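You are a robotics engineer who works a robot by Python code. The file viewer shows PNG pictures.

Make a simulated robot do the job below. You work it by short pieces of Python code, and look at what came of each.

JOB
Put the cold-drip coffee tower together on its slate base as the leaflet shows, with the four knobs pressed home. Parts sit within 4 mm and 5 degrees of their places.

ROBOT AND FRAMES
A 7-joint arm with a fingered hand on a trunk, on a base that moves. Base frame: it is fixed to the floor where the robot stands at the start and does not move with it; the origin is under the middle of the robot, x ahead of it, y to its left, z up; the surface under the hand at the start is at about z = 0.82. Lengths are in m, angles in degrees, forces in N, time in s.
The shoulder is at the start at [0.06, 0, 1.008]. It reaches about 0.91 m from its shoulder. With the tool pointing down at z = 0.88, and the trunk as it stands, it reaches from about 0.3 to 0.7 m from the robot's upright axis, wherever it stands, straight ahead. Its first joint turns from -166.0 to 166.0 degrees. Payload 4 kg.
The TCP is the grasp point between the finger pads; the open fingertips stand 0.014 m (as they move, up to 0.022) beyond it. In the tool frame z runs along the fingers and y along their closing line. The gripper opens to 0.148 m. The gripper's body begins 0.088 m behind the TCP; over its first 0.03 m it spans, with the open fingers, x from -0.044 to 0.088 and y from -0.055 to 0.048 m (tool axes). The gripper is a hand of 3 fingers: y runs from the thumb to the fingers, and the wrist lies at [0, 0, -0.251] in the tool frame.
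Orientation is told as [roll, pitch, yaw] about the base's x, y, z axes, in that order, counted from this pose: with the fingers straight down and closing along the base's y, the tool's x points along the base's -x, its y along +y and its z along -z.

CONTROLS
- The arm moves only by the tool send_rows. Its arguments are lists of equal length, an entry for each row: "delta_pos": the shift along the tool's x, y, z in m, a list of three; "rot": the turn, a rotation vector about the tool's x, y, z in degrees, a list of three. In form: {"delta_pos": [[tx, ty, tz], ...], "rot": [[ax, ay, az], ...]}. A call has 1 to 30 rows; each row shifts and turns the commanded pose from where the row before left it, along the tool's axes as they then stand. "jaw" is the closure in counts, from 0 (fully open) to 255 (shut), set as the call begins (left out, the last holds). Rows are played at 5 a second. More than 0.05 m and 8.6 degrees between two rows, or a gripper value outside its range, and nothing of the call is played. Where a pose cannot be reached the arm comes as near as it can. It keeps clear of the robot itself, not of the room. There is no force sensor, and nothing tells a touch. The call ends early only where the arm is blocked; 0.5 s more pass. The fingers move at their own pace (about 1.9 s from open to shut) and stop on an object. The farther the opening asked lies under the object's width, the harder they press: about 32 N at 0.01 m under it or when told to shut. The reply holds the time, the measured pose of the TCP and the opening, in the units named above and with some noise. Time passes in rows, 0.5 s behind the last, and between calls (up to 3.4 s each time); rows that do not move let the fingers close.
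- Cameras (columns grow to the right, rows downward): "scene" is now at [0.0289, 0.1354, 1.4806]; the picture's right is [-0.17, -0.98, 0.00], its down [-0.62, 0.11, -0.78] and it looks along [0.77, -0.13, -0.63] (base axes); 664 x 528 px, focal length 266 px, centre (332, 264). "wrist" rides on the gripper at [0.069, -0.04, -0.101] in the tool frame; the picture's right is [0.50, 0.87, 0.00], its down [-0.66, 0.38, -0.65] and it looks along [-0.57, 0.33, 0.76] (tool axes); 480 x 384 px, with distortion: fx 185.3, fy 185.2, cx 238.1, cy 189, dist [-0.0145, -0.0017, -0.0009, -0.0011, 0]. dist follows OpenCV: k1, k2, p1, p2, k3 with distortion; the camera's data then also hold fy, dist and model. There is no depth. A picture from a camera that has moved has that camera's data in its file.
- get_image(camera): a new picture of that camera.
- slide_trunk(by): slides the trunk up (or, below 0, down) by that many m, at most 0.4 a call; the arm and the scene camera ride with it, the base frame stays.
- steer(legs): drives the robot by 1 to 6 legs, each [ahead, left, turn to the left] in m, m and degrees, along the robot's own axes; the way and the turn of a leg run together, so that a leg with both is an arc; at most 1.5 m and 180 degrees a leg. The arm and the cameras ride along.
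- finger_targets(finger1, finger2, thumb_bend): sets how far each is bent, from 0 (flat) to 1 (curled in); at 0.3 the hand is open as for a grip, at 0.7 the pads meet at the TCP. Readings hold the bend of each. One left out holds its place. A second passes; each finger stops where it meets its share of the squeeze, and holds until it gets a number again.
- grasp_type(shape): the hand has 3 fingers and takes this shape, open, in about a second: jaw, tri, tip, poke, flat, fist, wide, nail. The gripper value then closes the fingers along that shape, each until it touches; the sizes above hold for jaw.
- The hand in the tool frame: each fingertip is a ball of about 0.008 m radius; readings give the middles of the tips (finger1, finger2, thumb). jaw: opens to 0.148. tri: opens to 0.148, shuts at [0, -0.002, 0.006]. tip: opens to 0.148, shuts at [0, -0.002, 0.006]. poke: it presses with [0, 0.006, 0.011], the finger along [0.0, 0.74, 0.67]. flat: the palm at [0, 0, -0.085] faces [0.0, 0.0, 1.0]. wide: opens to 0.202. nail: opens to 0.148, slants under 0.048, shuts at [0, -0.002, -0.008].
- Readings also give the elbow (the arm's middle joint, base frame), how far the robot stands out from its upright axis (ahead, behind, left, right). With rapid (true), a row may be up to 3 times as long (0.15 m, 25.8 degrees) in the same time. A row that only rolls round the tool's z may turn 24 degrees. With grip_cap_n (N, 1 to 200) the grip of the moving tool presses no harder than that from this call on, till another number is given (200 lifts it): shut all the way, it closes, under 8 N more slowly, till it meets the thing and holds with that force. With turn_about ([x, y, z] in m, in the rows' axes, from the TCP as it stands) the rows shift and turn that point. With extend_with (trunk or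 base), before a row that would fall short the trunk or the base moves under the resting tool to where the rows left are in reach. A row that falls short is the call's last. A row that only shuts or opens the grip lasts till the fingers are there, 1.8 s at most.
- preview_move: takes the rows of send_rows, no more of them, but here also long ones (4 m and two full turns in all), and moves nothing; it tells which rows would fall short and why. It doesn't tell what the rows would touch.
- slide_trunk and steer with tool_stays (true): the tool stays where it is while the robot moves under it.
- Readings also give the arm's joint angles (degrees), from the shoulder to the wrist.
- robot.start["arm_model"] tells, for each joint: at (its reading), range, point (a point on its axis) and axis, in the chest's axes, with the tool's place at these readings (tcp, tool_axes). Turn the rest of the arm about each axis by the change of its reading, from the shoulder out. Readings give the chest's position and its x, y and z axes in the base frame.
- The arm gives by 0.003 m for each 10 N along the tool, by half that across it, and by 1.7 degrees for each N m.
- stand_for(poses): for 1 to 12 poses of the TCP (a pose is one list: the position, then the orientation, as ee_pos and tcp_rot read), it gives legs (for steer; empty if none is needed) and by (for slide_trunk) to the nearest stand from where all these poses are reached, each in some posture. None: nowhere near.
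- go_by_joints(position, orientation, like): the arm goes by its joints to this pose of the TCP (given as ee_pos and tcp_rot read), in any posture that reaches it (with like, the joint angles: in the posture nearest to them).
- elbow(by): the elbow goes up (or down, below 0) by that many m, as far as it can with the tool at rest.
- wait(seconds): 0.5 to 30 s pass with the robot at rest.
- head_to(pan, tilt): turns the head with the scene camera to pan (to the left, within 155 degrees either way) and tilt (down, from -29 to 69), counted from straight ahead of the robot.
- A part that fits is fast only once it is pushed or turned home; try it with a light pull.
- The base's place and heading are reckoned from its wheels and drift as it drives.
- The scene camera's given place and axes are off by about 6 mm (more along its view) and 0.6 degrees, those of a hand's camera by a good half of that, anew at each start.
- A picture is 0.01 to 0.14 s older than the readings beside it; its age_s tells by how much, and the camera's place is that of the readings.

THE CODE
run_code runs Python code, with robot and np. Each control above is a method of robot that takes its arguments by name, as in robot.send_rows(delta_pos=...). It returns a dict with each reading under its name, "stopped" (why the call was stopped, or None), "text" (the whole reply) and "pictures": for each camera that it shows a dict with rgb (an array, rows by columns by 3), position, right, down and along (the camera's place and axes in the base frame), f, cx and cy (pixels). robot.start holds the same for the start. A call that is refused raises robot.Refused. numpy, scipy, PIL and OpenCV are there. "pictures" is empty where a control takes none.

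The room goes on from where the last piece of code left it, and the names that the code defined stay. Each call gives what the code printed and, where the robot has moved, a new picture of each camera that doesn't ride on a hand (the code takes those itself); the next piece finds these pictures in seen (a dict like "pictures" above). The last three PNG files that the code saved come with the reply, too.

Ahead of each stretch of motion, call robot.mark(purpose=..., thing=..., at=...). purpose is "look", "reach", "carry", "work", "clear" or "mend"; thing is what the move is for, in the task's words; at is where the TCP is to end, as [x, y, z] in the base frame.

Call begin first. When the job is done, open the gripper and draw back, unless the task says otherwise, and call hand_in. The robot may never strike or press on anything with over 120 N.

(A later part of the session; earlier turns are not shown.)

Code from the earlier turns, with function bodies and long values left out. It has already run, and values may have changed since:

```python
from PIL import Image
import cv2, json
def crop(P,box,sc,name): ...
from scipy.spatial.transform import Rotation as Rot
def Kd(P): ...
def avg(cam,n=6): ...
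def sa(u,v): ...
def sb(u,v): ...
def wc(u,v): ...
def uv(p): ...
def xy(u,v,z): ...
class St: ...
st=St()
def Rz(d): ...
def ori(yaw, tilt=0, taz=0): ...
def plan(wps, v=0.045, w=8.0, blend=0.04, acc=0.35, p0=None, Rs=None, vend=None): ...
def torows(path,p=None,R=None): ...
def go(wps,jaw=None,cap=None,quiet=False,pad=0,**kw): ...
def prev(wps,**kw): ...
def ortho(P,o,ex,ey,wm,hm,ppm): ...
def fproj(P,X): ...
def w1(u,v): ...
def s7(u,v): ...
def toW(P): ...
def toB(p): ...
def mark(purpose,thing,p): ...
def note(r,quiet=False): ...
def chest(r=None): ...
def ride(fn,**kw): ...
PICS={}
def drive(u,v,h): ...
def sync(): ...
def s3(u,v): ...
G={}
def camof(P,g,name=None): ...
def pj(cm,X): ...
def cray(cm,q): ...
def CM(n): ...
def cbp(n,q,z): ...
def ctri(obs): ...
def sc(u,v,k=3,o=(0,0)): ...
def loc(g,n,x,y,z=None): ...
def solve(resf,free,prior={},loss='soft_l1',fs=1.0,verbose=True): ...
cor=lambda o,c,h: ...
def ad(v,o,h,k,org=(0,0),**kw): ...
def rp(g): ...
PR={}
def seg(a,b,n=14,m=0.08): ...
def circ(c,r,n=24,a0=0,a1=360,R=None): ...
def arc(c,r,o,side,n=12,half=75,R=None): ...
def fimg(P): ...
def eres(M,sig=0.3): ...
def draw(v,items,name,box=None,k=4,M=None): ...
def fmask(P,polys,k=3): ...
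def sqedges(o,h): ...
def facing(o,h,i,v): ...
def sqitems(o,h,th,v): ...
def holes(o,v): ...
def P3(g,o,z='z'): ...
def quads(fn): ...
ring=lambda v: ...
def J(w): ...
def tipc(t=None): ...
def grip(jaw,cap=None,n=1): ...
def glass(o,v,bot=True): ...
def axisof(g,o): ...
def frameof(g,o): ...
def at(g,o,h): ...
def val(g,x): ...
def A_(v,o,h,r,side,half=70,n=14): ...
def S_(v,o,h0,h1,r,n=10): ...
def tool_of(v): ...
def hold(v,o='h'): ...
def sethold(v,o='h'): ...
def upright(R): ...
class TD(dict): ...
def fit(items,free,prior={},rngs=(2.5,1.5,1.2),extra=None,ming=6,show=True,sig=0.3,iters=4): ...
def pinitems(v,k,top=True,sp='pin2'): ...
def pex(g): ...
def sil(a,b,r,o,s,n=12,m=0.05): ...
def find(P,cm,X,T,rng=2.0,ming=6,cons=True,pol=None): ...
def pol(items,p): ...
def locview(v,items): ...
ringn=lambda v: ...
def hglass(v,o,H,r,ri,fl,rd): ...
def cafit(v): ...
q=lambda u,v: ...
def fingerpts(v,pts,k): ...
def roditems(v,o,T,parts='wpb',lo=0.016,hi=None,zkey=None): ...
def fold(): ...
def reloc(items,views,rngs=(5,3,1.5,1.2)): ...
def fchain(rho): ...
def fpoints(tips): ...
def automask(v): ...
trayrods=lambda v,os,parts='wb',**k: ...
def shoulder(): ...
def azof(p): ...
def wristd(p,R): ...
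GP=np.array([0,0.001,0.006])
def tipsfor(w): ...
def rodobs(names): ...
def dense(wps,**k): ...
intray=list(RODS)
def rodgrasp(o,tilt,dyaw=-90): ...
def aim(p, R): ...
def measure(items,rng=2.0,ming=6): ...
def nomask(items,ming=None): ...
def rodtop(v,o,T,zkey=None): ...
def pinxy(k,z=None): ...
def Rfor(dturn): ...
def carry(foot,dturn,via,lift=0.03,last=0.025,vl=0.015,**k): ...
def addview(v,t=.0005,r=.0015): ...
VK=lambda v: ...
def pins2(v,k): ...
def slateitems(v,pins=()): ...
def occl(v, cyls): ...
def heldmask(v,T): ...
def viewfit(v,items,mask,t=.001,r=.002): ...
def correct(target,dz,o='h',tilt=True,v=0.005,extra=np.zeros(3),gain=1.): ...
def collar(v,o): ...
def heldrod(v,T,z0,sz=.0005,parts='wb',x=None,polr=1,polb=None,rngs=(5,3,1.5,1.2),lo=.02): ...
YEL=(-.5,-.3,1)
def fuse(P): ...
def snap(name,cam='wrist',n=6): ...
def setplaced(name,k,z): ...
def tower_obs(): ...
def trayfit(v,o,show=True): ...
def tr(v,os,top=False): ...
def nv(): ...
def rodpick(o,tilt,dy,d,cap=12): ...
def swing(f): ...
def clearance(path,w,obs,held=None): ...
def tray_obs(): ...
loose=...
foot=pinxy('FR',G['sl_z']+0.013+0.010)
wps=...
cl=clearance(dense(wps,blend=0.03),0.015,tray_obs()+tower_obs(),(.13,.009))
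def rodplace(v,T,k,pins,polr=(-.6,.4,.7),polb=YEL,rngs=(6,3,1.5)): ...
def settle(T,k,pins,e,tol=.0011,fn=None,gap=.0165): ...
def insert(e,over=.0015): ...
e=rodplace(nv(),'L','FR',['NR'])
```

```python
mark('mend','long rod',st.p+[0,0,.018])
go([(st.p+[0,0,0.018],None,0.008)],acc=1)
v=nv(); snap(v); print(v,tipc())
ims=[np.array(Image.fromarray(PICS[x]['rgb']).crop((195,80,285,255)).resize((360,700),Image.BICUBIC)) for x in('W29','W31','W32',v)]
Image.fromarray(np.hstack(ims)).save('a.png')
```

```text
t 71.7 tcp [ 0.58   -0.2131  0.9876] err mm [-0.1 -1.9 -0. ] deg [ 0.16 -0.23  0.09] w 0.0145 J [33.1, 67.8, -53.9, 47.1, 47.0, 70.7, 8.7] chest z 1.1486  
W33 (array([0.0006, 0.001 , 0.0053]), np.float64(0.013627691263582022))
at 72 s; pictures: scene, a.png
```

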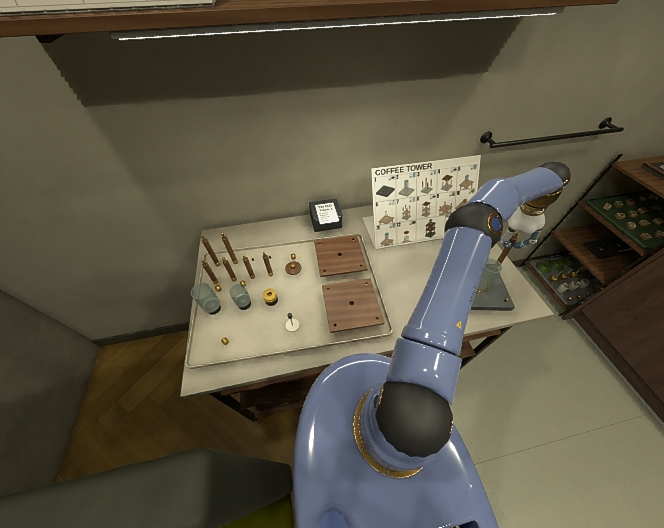

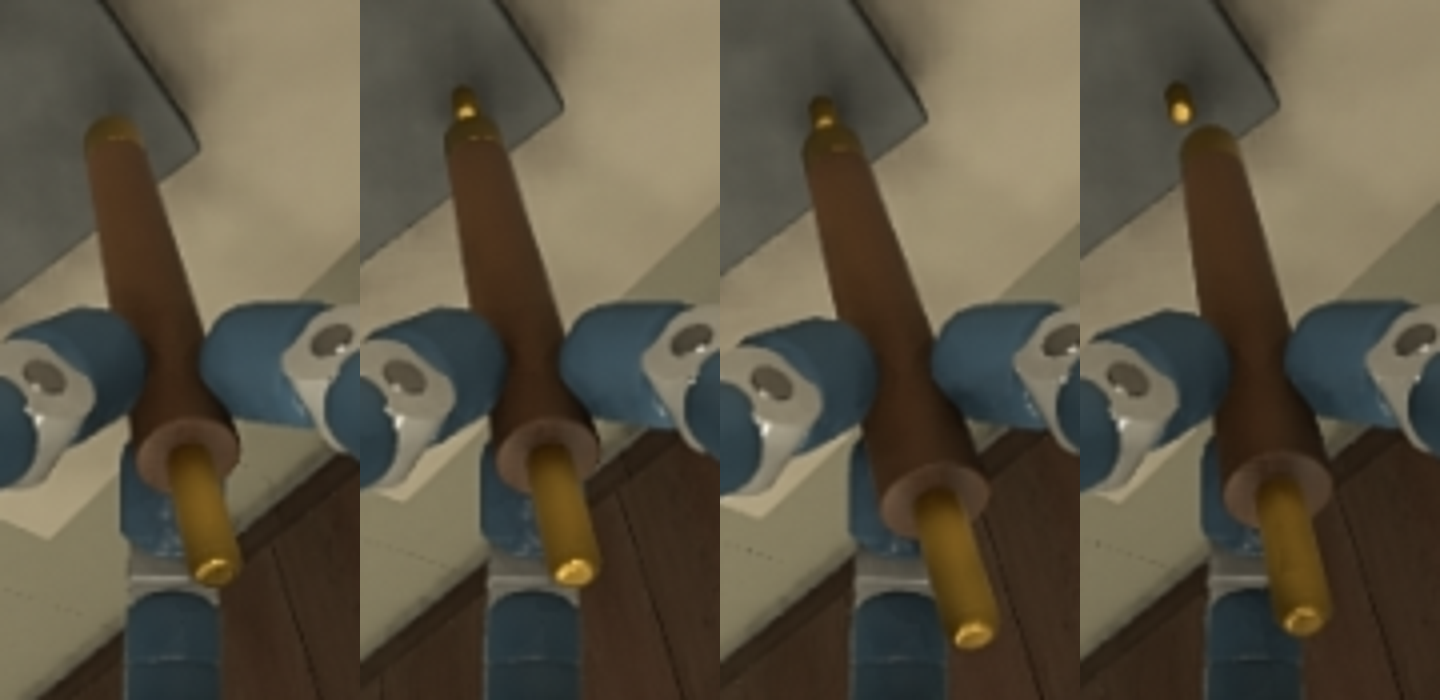

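```python
def collar(v,o): return pol([(v,lambda g,c:arc(at(g,o,'fh'),g['rr'],c,'near',10,45,frameof(g,o)))],(-.25,.65,-.8))
G.update(h_x=.8269,h_y=.6260,h_z=.8245,h_tx=-.0115,h_ty=-.017); fit(collar('W28','h'),['fh'],rngs=(1.5,1.5),ming=1.5)
def escore(items,blur=1.0):
    s=0
    for v,f in items:
        P=PICS[v]
        if '_g' not in P:
            I=cv2.GaussianBlur(P['rgb'].astype(np.float32),(0,0),blur); P['_g']=(np.gradient(I,axis=1),np.gradient(I,axis=0))
        cm=CM(v); X,T=f(G,cm[0]); q=pj(cm,X); t=pj(cm,X+T*1e-4)-q; t/=np.linalg.norm(t,axis=1)[:,None]+1e-12
        x=np.clip(q[:,0].round().astype(int),0,479);y=np.clip(q[:,1].round().astype(int),0,383)
        gr=P['_g'][0][y,x]*-t[:,1:2]+P['_g'][1][y,x]*t[:,0:1]; w=getattr(f,'pol',None)
        if w is None: m=np.linalg.norm(gr,axis=1)
        else: w=np.ones(3)*w if np.isscalar(w) else np.array(w,float); m=gr@w/np.linalg.norm(w)
        s+=np.tanh(m/5).sum()
    return s
def rodplace(v,T,k,pins,polr=(-.6,.4,.7),polb=YEL,search=False,Ls=(0,),view=None,tgt=None):
    if v not in PICS: snap(v)
    automask(v); P=PICS[v]
    for key in VK(v): G.pop(key,None)
    a0=st.ha.copy(); L0=st.hL; hp0=st.hp.copy()
    if search:
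        best=None; it=pol(roditems(v,'h',T,'w',lo=.02,hi=G[T+'h']-.04),polr)+collar(v,'h')+rodtop(v,'h',T)+pol(roditems(v,'h',T,'b'),polb)
        for dL in Ls:
          for dx in np.arange(-search,search+1e-6,.0125):
            for dy in np.arange(-search,search+1e-6,.0125):
                a=a0+[dx,dy,0]; st.ha=a/np.linalg.norm(a); st.hp=st.tc_-st.ha*(L0+dL); sethold(v); s=escore(it)
                if best is None or s>best[0]: best=(s,st.ha.copy(),L0+dL)
        st.ha=best[1]; st.hL=best[2]; st.hp=st.tc_-st.ha*st.hL
    sethold(v)
    it2,M2=heldrod(v,T,G['h_z'],.0005 if len(Ls)==1 else .002,polr=polr,polb=polb,rngs=(2,1.5,1.2))
    if view is None:
        it1=slateitems(v,pins); m=heldmask(v,T)|occl(v,[(b,b+[0,0,h],r+.002) for n,b,h,r in tower_obs() if n!='carafe'])
    else: it1,m=view(v)
    M1=viewfit(v,it1,m)
    D=Rot.from_rotvec([G[v+'_r'+a] for a in 'xyz']).as_matrix(); X=P['tcp']+D@(P3(G,'h')-P['tcp'])+[G[v+'_t'+a] for a in 'xyz']; a=D@axisof(G,'h')
    hold(v); G.update(h_x=X[0],h_y=X[1],h_z=X[2],h_tx=a[0]/a[2],h_ty=a[1]/a[2])
    if len(Ls)>1: st.hL=(st.hp[2]-.006)/-st.ha[2]
    st.moved=np.linalg.norm(st.hp-hp0)
    e=(pinxy(k) if tgt is None else tgt)-P3(G,'h'); print('pin - foot mm',np.round(e*1e3,1),'tilt deg',np.degrees([G['h_tx'],G['h_ty']]).round(2),'moved in hand mm %.1f'%(st.moved*1e3))
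    draw(v,it1+it2,'a.png',(110,50,330,250),4,M1+M2); return e
st.ha=np.array([0.042,0.1522,-0.9875]); st.hL=.1206; st.hp=st.tc_-st.ha*st.hL
e=rodplace('W33','L','FR',['FR','NR'],search=.075,Ls=(-.003,-.0045,-.006,-.0075,-.009))
```

```text
fh=0.0226(0.3) | n 7 med 0.10 rms 0.09
h_x=0.5780(0.2) h_y=-0.2243(0.2) h_z=0.8700(0.3) h_tx=0.0221(1.8) h_ty=0.0778(2.1) | n 71 med 0.14 rms 0.28
axis - grip mm (tool) [0.9688 0.6965 0.1326] z0 0.8701
W33_tx=0.0007(0.3) W33_ty=0.0002(0.3) W33_tz=-0.0004(0.2) | n 70 med 0.16 rms 0.21
in hand: foot [-0.0028 -0.0132  0.1168] axis [ 0.0307  0.1249 -0.9917]
pin - foot mm [  2.   10.4 -24.3] tilt deg [1.29 4.4 ] moved in hand mm 10.1
at 72 s; pictures: a.png
```

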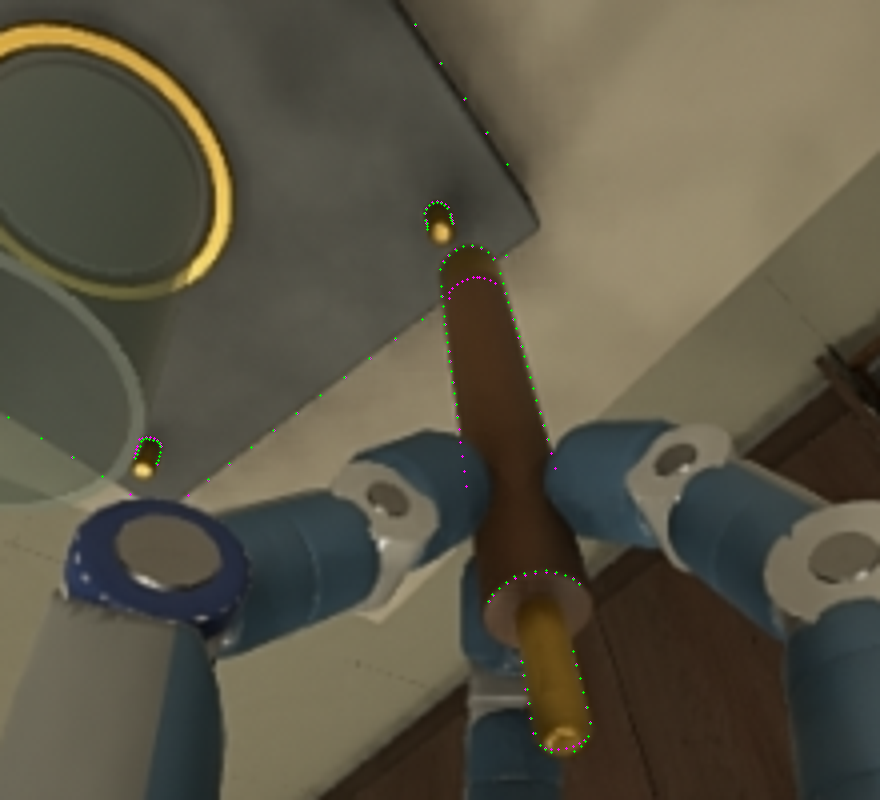

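```python
def collar(v,o): return pol([(v,lambda g,c:arc(at(g,o,'fh'),g['rr'],c,'near',8,45,frameof(g,o)))],(.4,1,-.4))
G['fh']=.0185
e=rodplace('W33','L','FR',['FR','NR'],Ls=(0,0))
correct(pinxy('FR'),-e[2]-.018)
e=rodplace(nv(),'L','FR',['FR','NR'])
```

```text
h_x=0.5780(0.2) h_y=-0.2243(0.2) h_z=0.8700(0.3) h_tx=0.0214(1.7) h_ty=0.0773(2.0) | n 74 med 0.13 rms 0.28
axis - grip mm (tool) [0.9763 0.696  0.1324] z0 0.8700
W33_tx=0.0007(0.3) W33_ty=0.0002(0.3) W33_tz=-0.0004(0.2) | n 70 med 0.16 rms 0.21
in hand: foot [-0.0027 -0.0132  0.1168] axis [ 0.03    0.1252 -0.9917]
pin - foot mm [  1.9  10.4 -24.3] tilt deg [1.25 4.37] moved in hand mm 0.1
shift mm [ 1.9 10.4 -6.3] turn deg 4.53
t 72.8 tcp [ 0.5783 -0.2099  0.9819] err mm [-1.1 -0.1  0.1] deg [ 0.14 -0.24  0.03] w 0.0142 J [36.9, 69.2, -51.6, 42.2, 48.2, 75.1, 9.3] chest z 1.1487  
h_x=0.5801(0.2) h_y=-0.2133(0.2) h_z=0.8643(0.2) h_tx=-0.0011(1.7) h_ty=0.0078(2.0) | n 74 med 0.17 rms 0.36
axis - grip mm (tool) [1.1176 0.8304 0.1433] z0 0.8645
W34_tx=-0.0002(0.3) W34_ty=0.0002(0.3) W34_tz=-0.0009(0.2) | n 49 med 0.07 rms 0.20
in hand: foot [-0.0028 -0.0126  0.1171] axis [ 0.032   0.1208 -0.9922]
pin - foot mm [  0.7  -0.6 -18.1] tilt deg [-0.09  0.39] moved in hand mm 0.7
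at 73 s; pictures: scene, a.png
```

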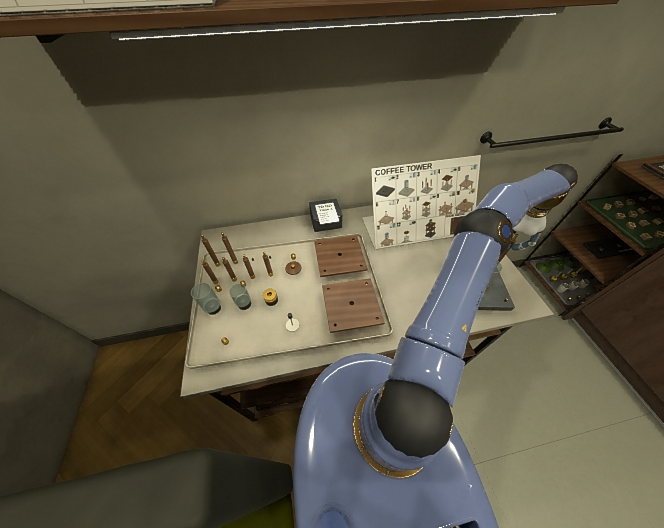

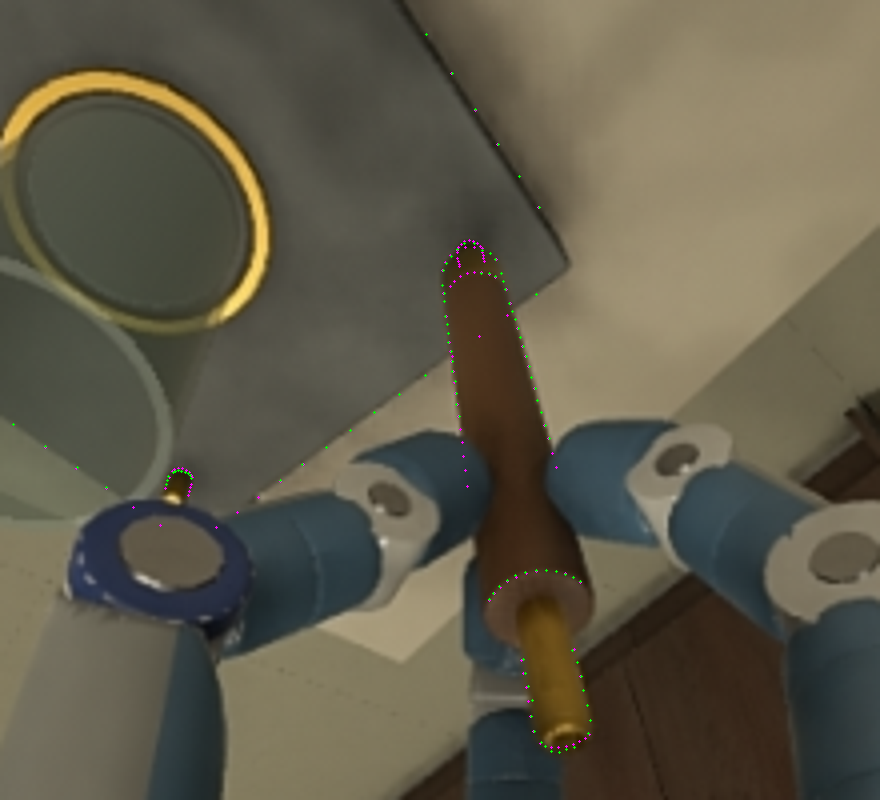

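```python
mark('carry','long rod',st.p+[0,0,-.019])
insert(e); e=rodplace(nv(),'L','FR',['NR'],search=.025,Ls=(0,-.002,-.004))
```

```text
t 74.3 tcp [ 0.5788 -0.2121  0.9622] err mm [-1.  -1.9 -0. ] deg [ 0.06 -0.35  0.03] w 0.0151 J [36.9, 70.5, -50.9, 42.7, 48.5, 73.2, 9.1] chest z 1.1488  
h_x=0.5796(0.2) h_y=-0.2148(0.2) h_z=0.8459(0.3) h_tx=0.0009(2.1) h_ty=0.0062(2.4) | n 52 med 0.21 rms 0.32
axis - grip mm (tool) [0.782  0.8488 0.1366] z0 0.8456
W35_tx=0.0007(0.3) W35_ty=0.0006(0.3) W35_tz=-0.0001(0.3) | n 34 med 0.05 rms 0.07
in hand: foot [-0.0035 -0.0128  0.1167] axis [ 0.035   0.1232 -0.9918]
pin - foot mm [ 0.2  0.5 -0.4] tilt deg [0.   0.35] moved in hand mm 0.8
at 74 s; pictures: scene, a.png
```

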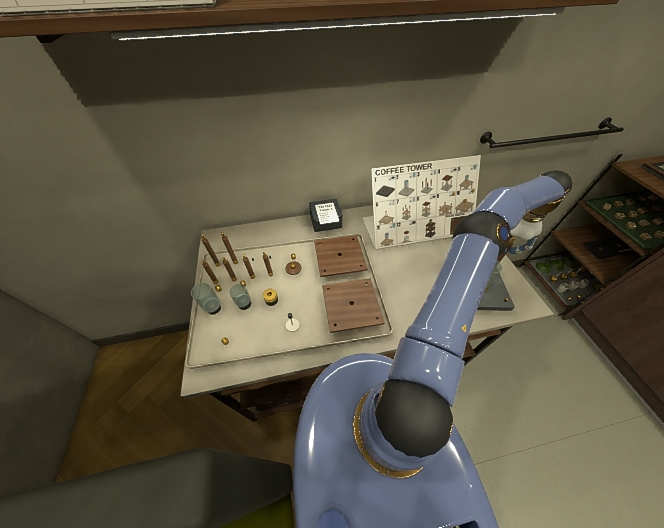

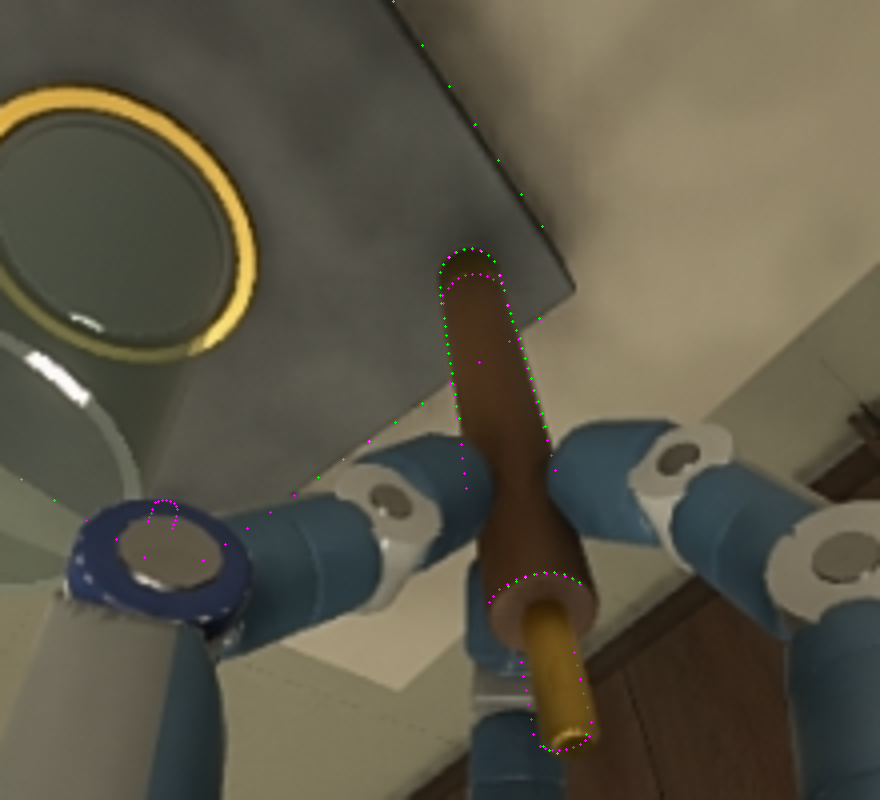

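```python
setplaced('L2','FR',G['sl_z'])
mark('clear','long rod',st.p+[0,0,0.07])
grip(J(0.038)); snap(nv())
def options(o,t):
    for dy in(-75,-90,-105,-120):
        pg,Rg=rodgrasp(o,t,dy); print(dy,round(wristd(pg+[0,0,.02],Rg),3),clearance(dense([(pg,Rg)],p0=pg-appr(Rg)*.055,Rs=Rg),0.038,tray_obs()))
def appr(R): a=R[:,2]+np.array([0,0,-.6]); return a/np.linalg.norm(a)
options('L3',21)
pg,Rg=rodgrasp('L3',21,-100); ph=pg-appr(Rg)*0.055
wps=[(st.p-appr(st.R)*0.085,None,0.03),([0.58,-0.05,1.06],ori(-150,10,-40)),([0.68,0.3,1.06],ori(-110,14,-5)),(ph-appr(Rg)*.025,Rg),(ph,Rg,0.015)]
cl=clearance(dense(wps,blend=.022),0.038,tray_obs()+tower_obs()); print(cl,max(wristd(*x) for x in plan(wps,blend=.022))); assert min(cl.values())>2
mark('reach','long rod',pg)
go(wps,blend=.022)
d=trayfit(nv(),'L3'); S=snap('S36','scene',4); crop(S,(425,225,535,320),6,'b.png')
```

```text
t 75.7 tcp [ 0.5785 -0.2116  0.9611] err mm [-1.3 -1.4 -1.1] deg [ 0.14 -0.24  0.03] w 0.0378 J [37.0, 70.7, -50.8, 42.7, 48.5, 73.1, 9.1] chest z 1.1487  
  tips [[0.0225, 0.0143, 0.0064], [-0.0231, 0.0142, 0.0058], [0.0002, -0.0265, 0.0054]] centre [-0.0003  0.0003  0.0059] rho 0.0268 [0.6, 0.6, 0.6]
-75 0.648 {'L3': 5, 'L4': 20, 'K2': 23}
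-90 0.648 {'L3': 6, 'L4': 14, 'K2': 23, 'K3': 28}
-105 0.648 {'L3': 5, 'L4': 12, 'K3': 18}
-120 0.649 {'L3': 5, 'L4': 18, 'K3': 12}
{'L3': 17, 'L2': 6, 'carafe': 28} 0.64543900973434
t 81.5 tcp [0.813  0.6818 1.0067] err mm [-2.7 -0.8  2. ] deg [ 0.06 -0.08  0.07] w 0.0384 J [-41.4, 62.3, -32.4, 45.9, 33.9, 57.2, -3.2] chest z 1.149  
seen offset mm [0.0658 1.2128 0.    ] n 58
at 82 s; pictures: scene, a.png, b.png
```

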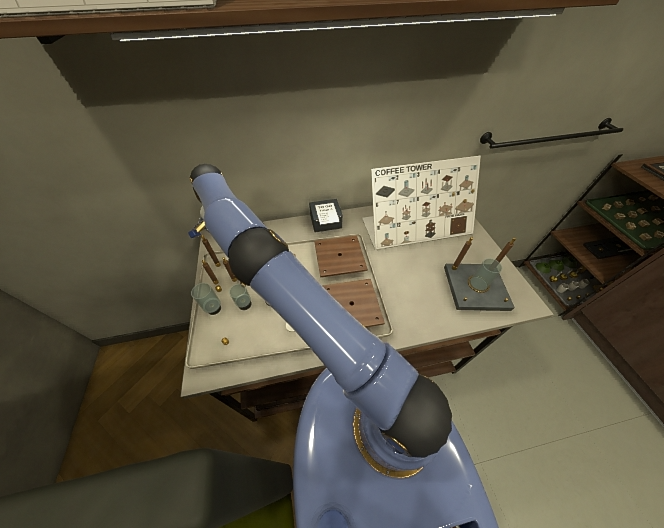

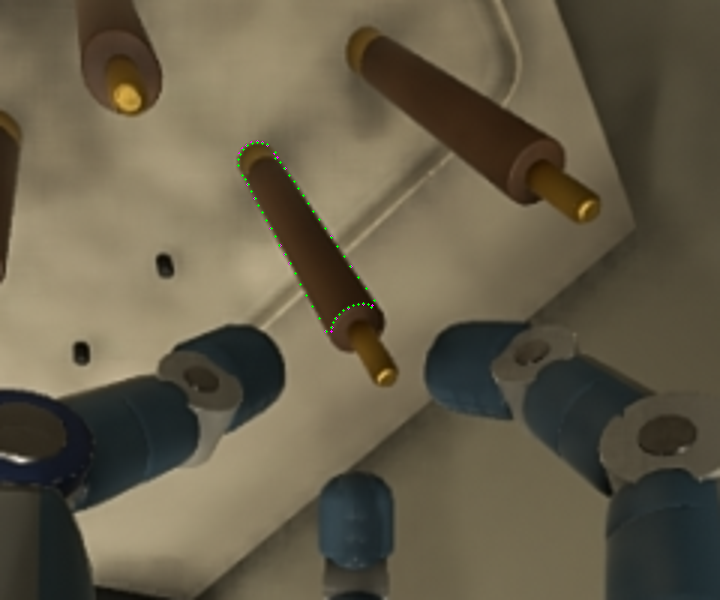

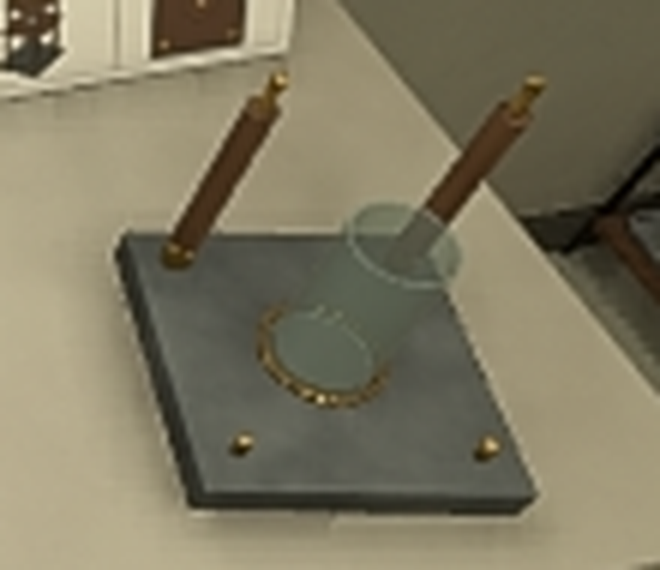

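```python
rodpick('L3',21,-100,d*0.5+[0,0,-0.001],cap=10)
```

```text
t 83.1 tcp [0.8248 0.6904 0.9503] err mm [-4.5  0.2  1.7] deg [ 0.09 -0.1   0.15] w 0.0384 J [-39.2, 70.3, -30.9, 39.1, 34.1, 55.0, -1.6] chest z 1.149  
seen offset mm [-0.1336  0.3446  0.    ] n 52
rod - grip point mm [ 1.7637 -0.6287] z 0.9448978731472164
t 84.7 tcp [0.8247 0.6905 0.9505] err mm [-4.6  0.3  1.9] deg [ 0.09 -0.1   0.15] w 0.0148 J [-39.2, 70.3, -30.9, 39.1, 34.1, 55.0, -1.6] chest z 1.149  
  tips [[0.012, 0.0064, 0.0064], [-0.0135, 0.0078, 0.0063], [-0.0006, -0.0151, 0.0054]] centre [-0.0012 -0.0003  0.006 ] rho 0.0148 [0.67, 0.66, 0.65]
h_x=0.8291(0.2) h_y=0.6912(0.1) h_z=0.8251(0.3) h_tx=-0.0159(2.6) h_ty=-0.0170(1.7) | n 75 med 0.12 rms 0.27
axis - grip mm (tool) [-0.8679 -0.5843 -0.2797] z0 0.8245
in hand: foot [-0.008  -0.04    0.1185] axis [ 0.052   0.3345 -0.941 ]
grip [-0.0018 -0.      0.006 ] L 0.11951128207521947
at 85 s; pictures: scene, b.png
```

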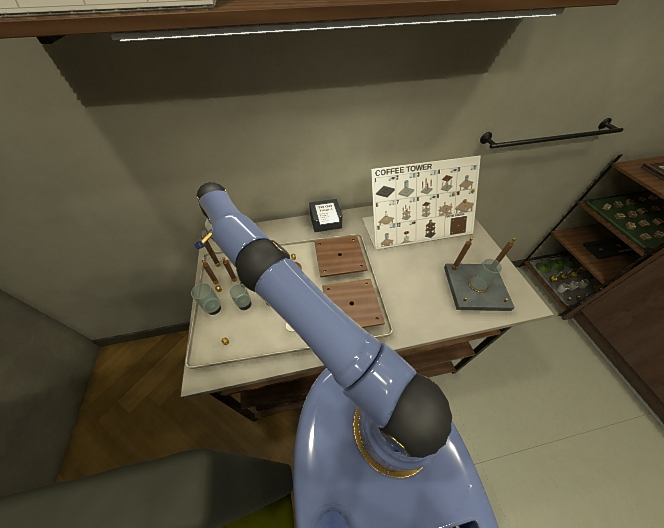

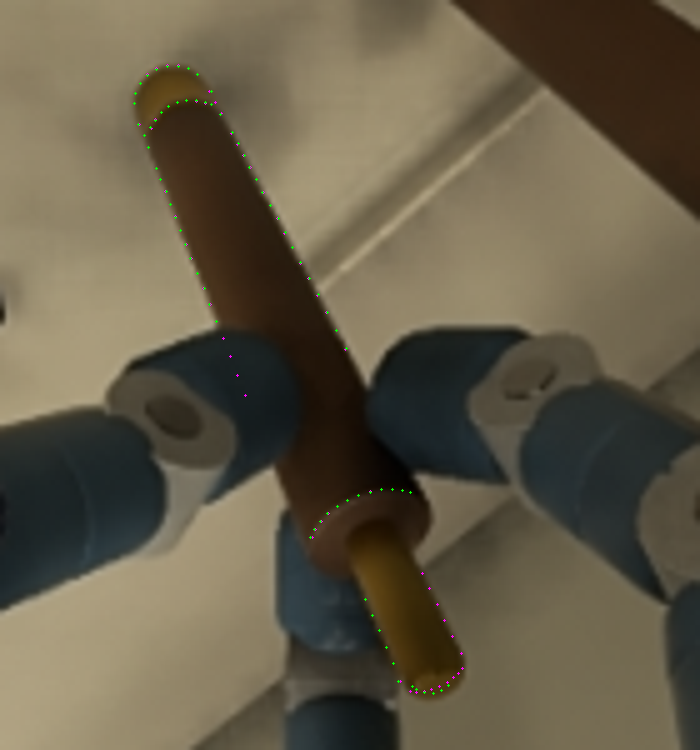

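```python
ERR=np.array([-0.0005,-0.001,0.0])
def carry(foot,dturn,via,lift=0.03,last=0.025,vl=0.015,err=None):
    R=Rfor(dturn); pc=foot-R@st.hp-(ERR if err is None else err); wps=[(st.p+[0,0,lift],None,vl)]; D=Rot.from_matrix(R@(Rz(dturn)@st.R).T).as_rotvec()
    for f,s in via:
        Rv=Rot.from_rotvec(D*s).as_matrix()@Rz(dturn*s)@st.R; wps.append((np.array(f)-Rv@st.hp,Rv))
    wps+=[(pc+[0,0,last],R),(pc,R,0.012)]
    print('max wrist dist %.3f'%max(wristd(p,R) for p,R in plan(wps,blend=0.02)))
    return wps
swing(.25)
foot=pinxy('NR',G['sl_z']+0.013+0.010)
wps=carry(foot,azof(foot)-azof(st.mp),[([0.825,0.62,0.895],0.05),([0.79,0.48,0.90],0.15),([0.45,0.0,0.90],0.8)],last=.025)
cl=clearance(dense(wps,blend=0.03),0.015,tray_obs()+tower_obs(),(.13,.009)); print(cl); assert min(cl.values())>8
mark('carry','long rod',wps[-1][0]-[0,0,0.023])
go(wps,blend=0.03)
st.tcs=.0006
e=rodplace(nv(),'L','NR',['NL','NR'],search=.1)
```

```text
max wrist dist 0.651
{'L4': 16, 'K3': 26}
t 91.0 tcp [ 0.4532 -0.1812  0.9951] err mm [-0.7 -1.7  1.4] deg [ 0.11 -0.   -0.03] w 0.0147 J [27.7, 48.8, -53.6, 89.0, 51.0, 51.6, -23.7] chest z 1.1478  
h_x=0.4541(0.1) h_y=-0.1868(0.2) h_z=0.8696(0.3) h_tx=-0.0156(1.5) h_ty=0.0241(2.2) | n 77 med 0.09 rms 0.15
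axis - grip mm (tool) [-0.2687  0.2507  0.0536] z0 0.8690
W40_tx=0.0006(0.3) W40_ty=0.0011(0.4) W40_tz=0.0008(0.8) | n 35 med 0.12 rms 0.13
in hand: foot [-0.006  -0.0264  0.1219] axis [ 0.0338  0.2241 -0.974 ]
pin - foot mm [ -2.4   3.3 -25.1] tilt deg [-0.95  1.34] moved in hand mm 4.0
at 91 s; pictures: scene, a.png
```

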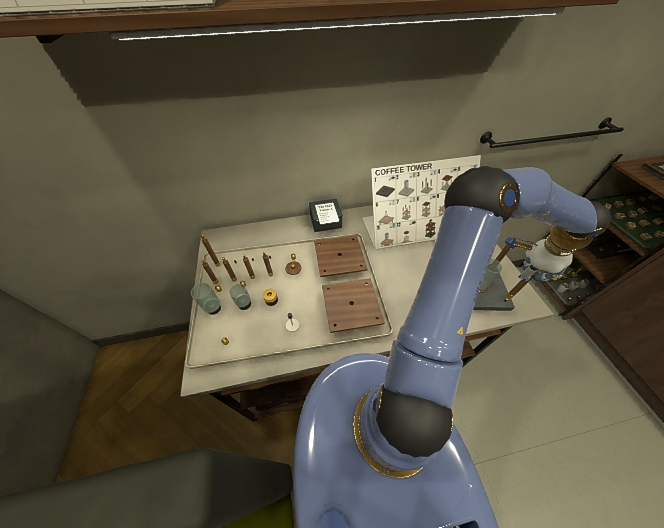

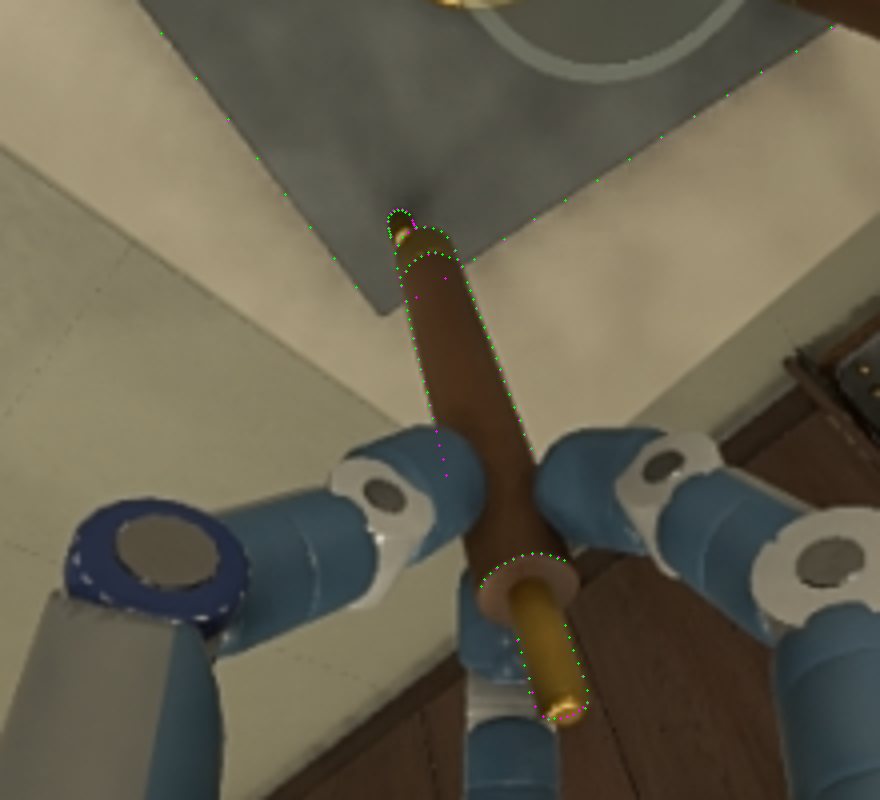

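```python
def finish(e,fn,gap=.018):
    correct(P3(G,'h')+e,max(0,-e[2]-gap)); e=fn()
    assert st.moved<.0015 and np.linalg.norm(e[:2])<.0014, 'look first'
    insert(e); return e
e=finish(e,lambda: rodplace(nv(),'L','NR',['NL','NR']))
e=rodplace(nv(),'L','NR',[],search=.025,Ls=(0,-.002,-.004))
```

```text
shift mm [-2.4  3.3 -7.1] turn deg 1.64
t 91.9 tcp [ 0.4524 -0.1791  0.9871] err mm [-1.1  0.1  0.4] deg [ 0.14 -0.3   0.12] w 0.0147 J [28.4, 50.1, -53.1, 87.7, 50.6, 52.7, -23.0] chest z 1.1478  
h_x=0.4510(0.1) h_y=-0.1830(0.2) h_z=0.8623(0.3) h_tx=0.0041(1.6) h_ty=0.0033(2.3) | n 78 med 0.09 rms 0.23
axis - grip mm (tool) [-0.0176  0.3433  0.0793] z0 0.8621
W41_tx=0.0006(0.4) W41_ty=0.0003(0.4) W41_tz=0.0003(0.8) | n 27 med 0.08 rms 0.11
in hand: foot [-0.0066 -0.0264  0.1217] axis [ 0.0403  0.2247 -0.9736]
pin - foot mm [  0.7   0.3 -17.3] tilt deg [0.19 0.19] moved in hand mm 0.5
t 93.3 tcp [ 0.4515 -0.1809  0.9702] err mm [-2.5 -2.   2.3] deg [-0.08 -0.26  0.21] w 0.0145 J [29.0, 51.1, -51.7, 88.6, 51.8, 50.6, -24.1] chest z 1.1479  
h_x=0.4518(0.1) h_y=-0.1829(0.2) h_z=0.8477(0.3) h_tx=-0.0020(1.6) h_ty=0.0078(2.4) | n 81 med 0.11 rms 0.29
axis - grip mm (tool) [ 0.8096 -0.2977 -0.0413] z0 0.8471
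W42_tx=0.0007(0.4) W42_ty=0.0001(0.5) W42_tz=-0.0003(0.9) | n 23 med 0.07 rms 0.10
in hand: foot [-0.0051 -0.0262  0.1199] axis [ 0.0351  0.2213 -0.9746]
pin - foot mm [-0.2  0.4 -2.1] tilt deg [-0.15  0.44] moved in hand mm 2.4
at 93 s; pictures: scene, a.png
```

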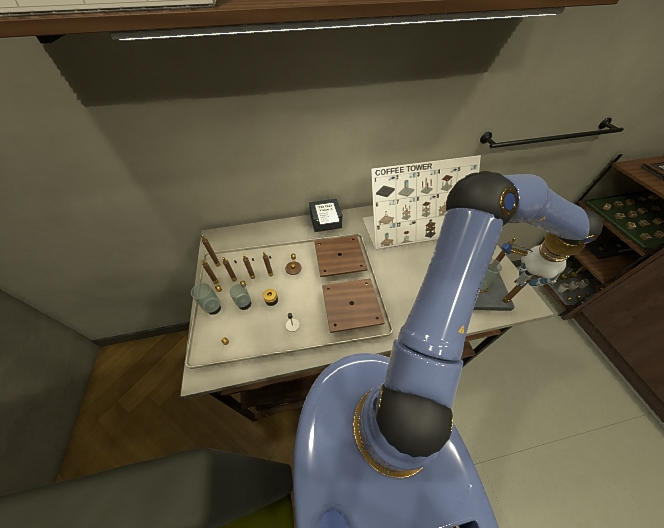

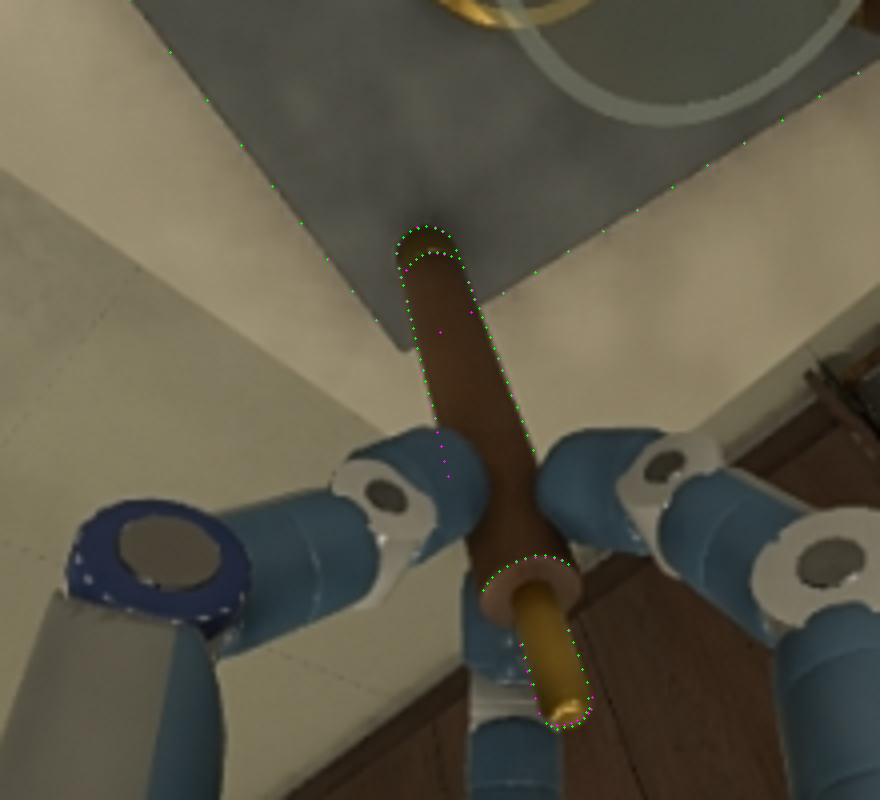

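```python
setplaced('L3','NR',G['sl_z'])
mark('clear','long rod',st.p+[0,0,0.07])
grip(J(0.038)); v=nv(); snap(v)
def standfit(v,k,T='L',z=None,show='a.png',others=()):
    z=G['sl_z'] if z is None else z; p=pinxy(k); G.update(q_x=p[0],q_y=p[1],q_z=z,q_tx=0.,q_ty=0.)
    viewfit(v,slateitems(v),occl(v,[(b,b+[0,0,h],r+.002) for n,b,h,r in tower_obs() if n!='carafe']))
    it=pol(roditems(v,'q',T,'w',lo=.02),(-.6,.4,.7))+pol(roditems(v,'q',T,'b'),YEL)+rodtop(v,'q',T)+collar(v,'q')
    M=fit(it,['q_z','q_tx','q_ty'],{'q_z':(z,.003),'q_tx':(0,.03),'q_ty':(0,.03)},rngs=(3,1.5,1.2),ming=3)
    if show: draw(v,it,show,(150,70,330,250),4,M)
standfit(v,'NR',show='c.png')
options('L4',29)
pg,Rg=rodgrasp('L4',29,-90); ph=pg-appr(Rg)*0.055
wps=[(st.p-appr(st.R)*0.08,None,0.03),([0.50,0.05,1.06],ori(-135,17,-40)),([0.66,0.42,1.06],ori(-85,22,10)),(ph-appr(Rg)*.025,Rg),(ph,Rg,0.015)]
cl=clearance(dense(wps,blend=.022),0.038,tray_obs()+tower_obs()); print(cl,max(wristd(*x) for x in plan(wps,blend=.022))); assert min(cl.values())>2
mark('reach','long rod',pg)
go(wps,blend=.022)
d=trayfit(nv(),'L4'); S=snap('S44','scene',4); crop(S,(425,225,535,320),6,'b.png')
```

```text
t 94.7 tcp [ 0.4525 -0.1803  0.9698] err mm [-1.6 -1.4  1.9] deg [ 0.24 -0.27  0.12] w 0.0374 J [29.0, 51.2, -51.6, 88.6, 51.8, 50.6, -24.1] chest z 1.1478  
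  tips [[0.0223, 0.0141, 0.0064], [-0.023, 0.0132, 0.0063], [0.0001, -0.026, 0.0057]] centre [-0.0001  0.0003  0.0061] rho 0.0263 [0.6, 0.6, 0.6]
W43_tx=0.0006(0.4) W43_ty=0.0000(0.5) W43_tz=-0.0002(0.9) | n 24 med 0.05 rms 0.08
q_z=0.8478(0.2) q_tx=0.0046(1.0) q_ty=0.0006(1.8) | n 84 med 0.21 rms 0.31
-75 0.65 {'L4': 4, 'K3': 17}
-90 0.65 {'L4': 5, 'K3': 15, 'K4': 30}
-105 0.65 {'L4': 4, 'K3': 21, 'K4': 17}
-120 0.65 {'L4': 3, 'K4': 7}
{'L4': 18, 'L3': 4} 0.6354950314366022
t 101.0 tcp [0.812  0.7427 1.0066] err mm [-3.  -0.8  3.7] deg [ 0.28 -0.06  0.12] w 0.038 J [-45.9, 63.0, -32.9, 47.6, 38.1, 47.5, -16.1] chest z 1.1491  
seen offset mm [0.4245 0.9529 0.    ] n 59
at 101 s; pictures: scene, c.png, a.png, b.png
```

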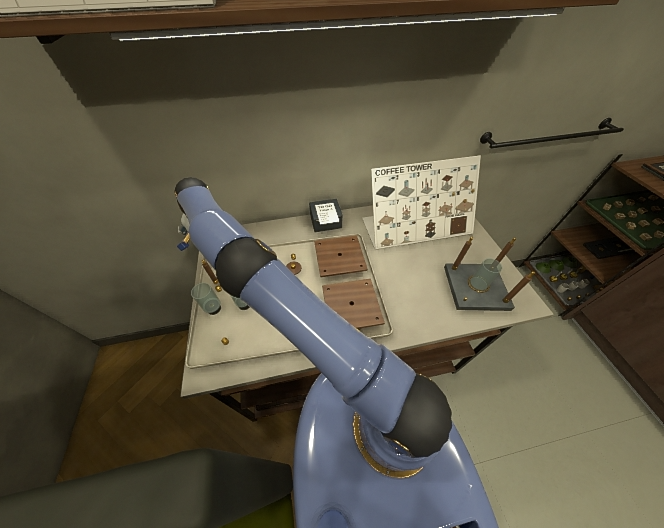

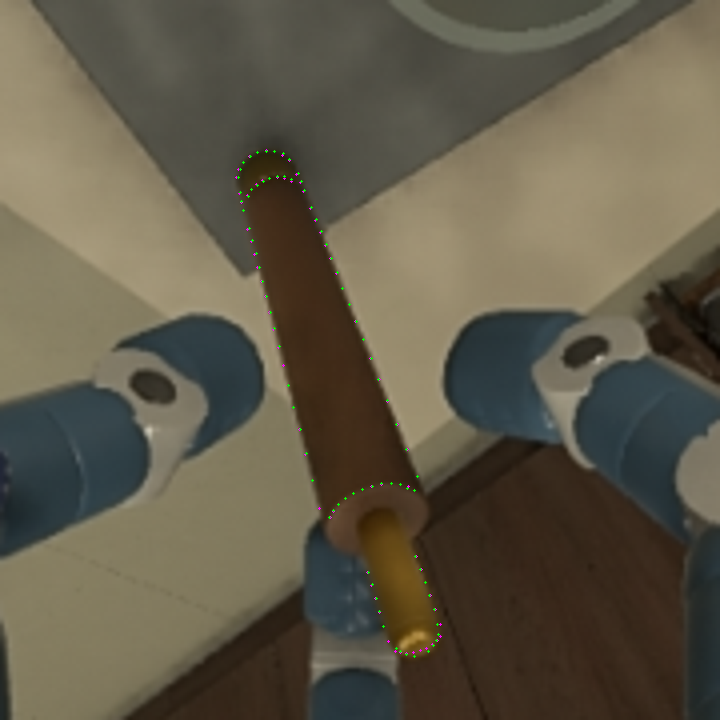

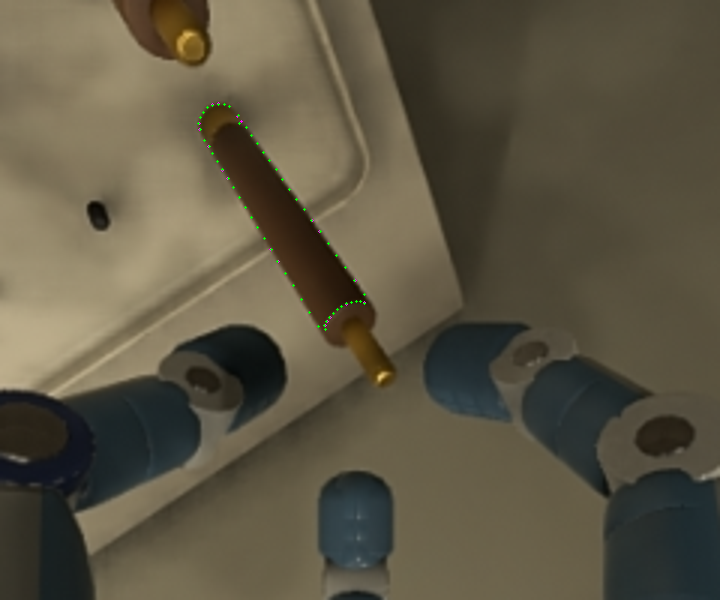

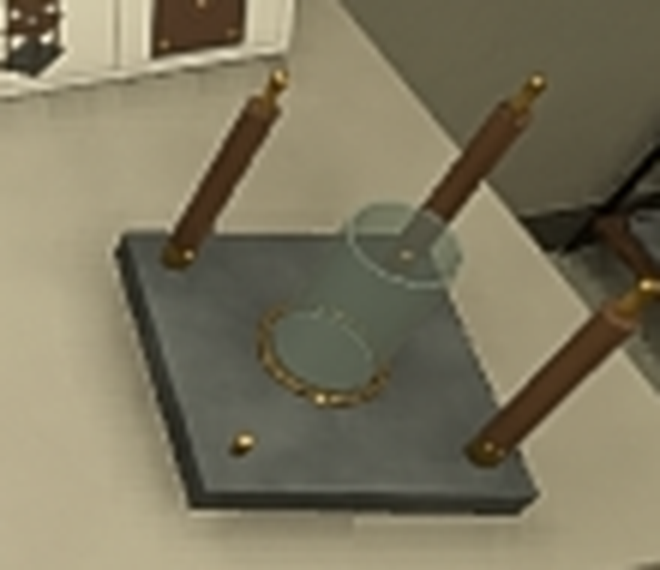

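```python
standfit('W25','FL',show=None); standfit('W36','FR',show=None)
def scenerods(v,ks,T='L',z=None,show='a.png'):
    addview(v,.003,.003); fit(pol(sqitems('sl','sl_h','slt',v),1),VK(v),PR,rngs=(2,1.2),show=False); its=[]
    for k in ks:
        p=pinxy(k); o='q'+k; G.update({o+'_x':p[0],o+'_y':p[1],o+'_z':G['sl_z'] if z is None else z,o+'_tx':0.,o+'_ty':0.})
        it=pol(roditems(v,o,T,'w',lo=.03),(-.6,.4,.7))+rodtop(v,o,T)+collar(v,o)
        fit(it,[o+'_z',o+'_tx',o+'_ty'],{o+'_z':(G[o+'_z'],.004),o+'_tx':(0,.01),o+'_ty':(0,.01)},rngs=(1.5,1.2),ming=3); its+=it
    draw(v,its,show)
scenerods('S44',['FL','FR','NR'])
rodpick('L4',29,-90,d*0.5+[0.001,0,-0.0015],cap=9)
```

```text
W25_tx=-0.0000(0.3) W25_ty=0.0000(0.3) W25_tz=-0.0002(0.5) | n 25 med 0.05 rms 0.07
q_z=0.8464(0.4) q_tx=0.0023(1.7) q_ty=0.0043(2.5) | n 26 med 0.17 rms 0.35
W36_tx=0.0010(0.3) W36_ty=0.0004(0.3) W36_tz=0.0001(0.4) | n 26 med 0.04 rms 0.06
q_z=0.8469(0.2) q_tx=0.0016(1.2) q_ty=-0.0015(1.5) | n 75 med 0.13 rms 0.24
qFL_z=0.8472(0.7) qFL_tx=0.0079(4.1) qFL_ty=0.0061(4.6) | n 63 med 0.14 rms 0.32
qFR_z=0.8489(0.7) qFR_tx=-0.0079(3.7) qFR_ty=0.0117(5.5) | n 68 med 0.10 rms 0.24
qNR_z=0.8489(0.7) qNR_tx=-0.0069(2.6) qNR_ty=0.0107(5.0) | n 72 med 0.15 rms 0.20
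t 102.6 tcp [0.8313 0.753  0.9461] err mm [-2.5 -1.3  0.2] deg [ 0.36 -0.14  0.28] w 0.038 J [-42.3, 73.7, -31.8, 35.0, 37.8, 47.6, -12.6] chest z 1.1491  
seen offset mm [ 0.0628 -0.098   0.    ] n 51
rod - grip point mm [-1.7367  0.2479] z 0.9423293288452684
t 103.9 tcp [0.8314 0.7533 0.9458] err mm [-2.3 -1.  -0.1] deg [ 0.36 -0.14  0.28] w 0.0171 J [-42.3, 73.8, -31.8, 35.0, 37.8, 47.6, -12.5] chest z 1.149  
  tips [[0.0117, 0.0068, 0.0059], [-0.0142, 0.0073, 0.0056], [-0.0001, -0.0166, 0.006]] centre [-0.0014 -0.0013  0.0058] rho 0.0154 [0.67, 0.66, 0.65]
h_x=0.8326(0.2) h_y=0.7553(0.1) h_z=0.8250(0.3) h_tx=0.0065(3.3) h_ty=-0.0152(2.0) | n 64 med 0.08 rms 0.21
axis - grip mm (tool) [ 0.4871 -0.8185 -0.4545] z0 0.8245
in hand: foot [ 0.0011 -0.0571  0.1077] axis [-0.0139  0.484  -0.875 ]
grip [-0.0005 -0.0009  0.006 ] L 0.11619400320247839
at 104 s; pictures: scene, a.png, b.png
```

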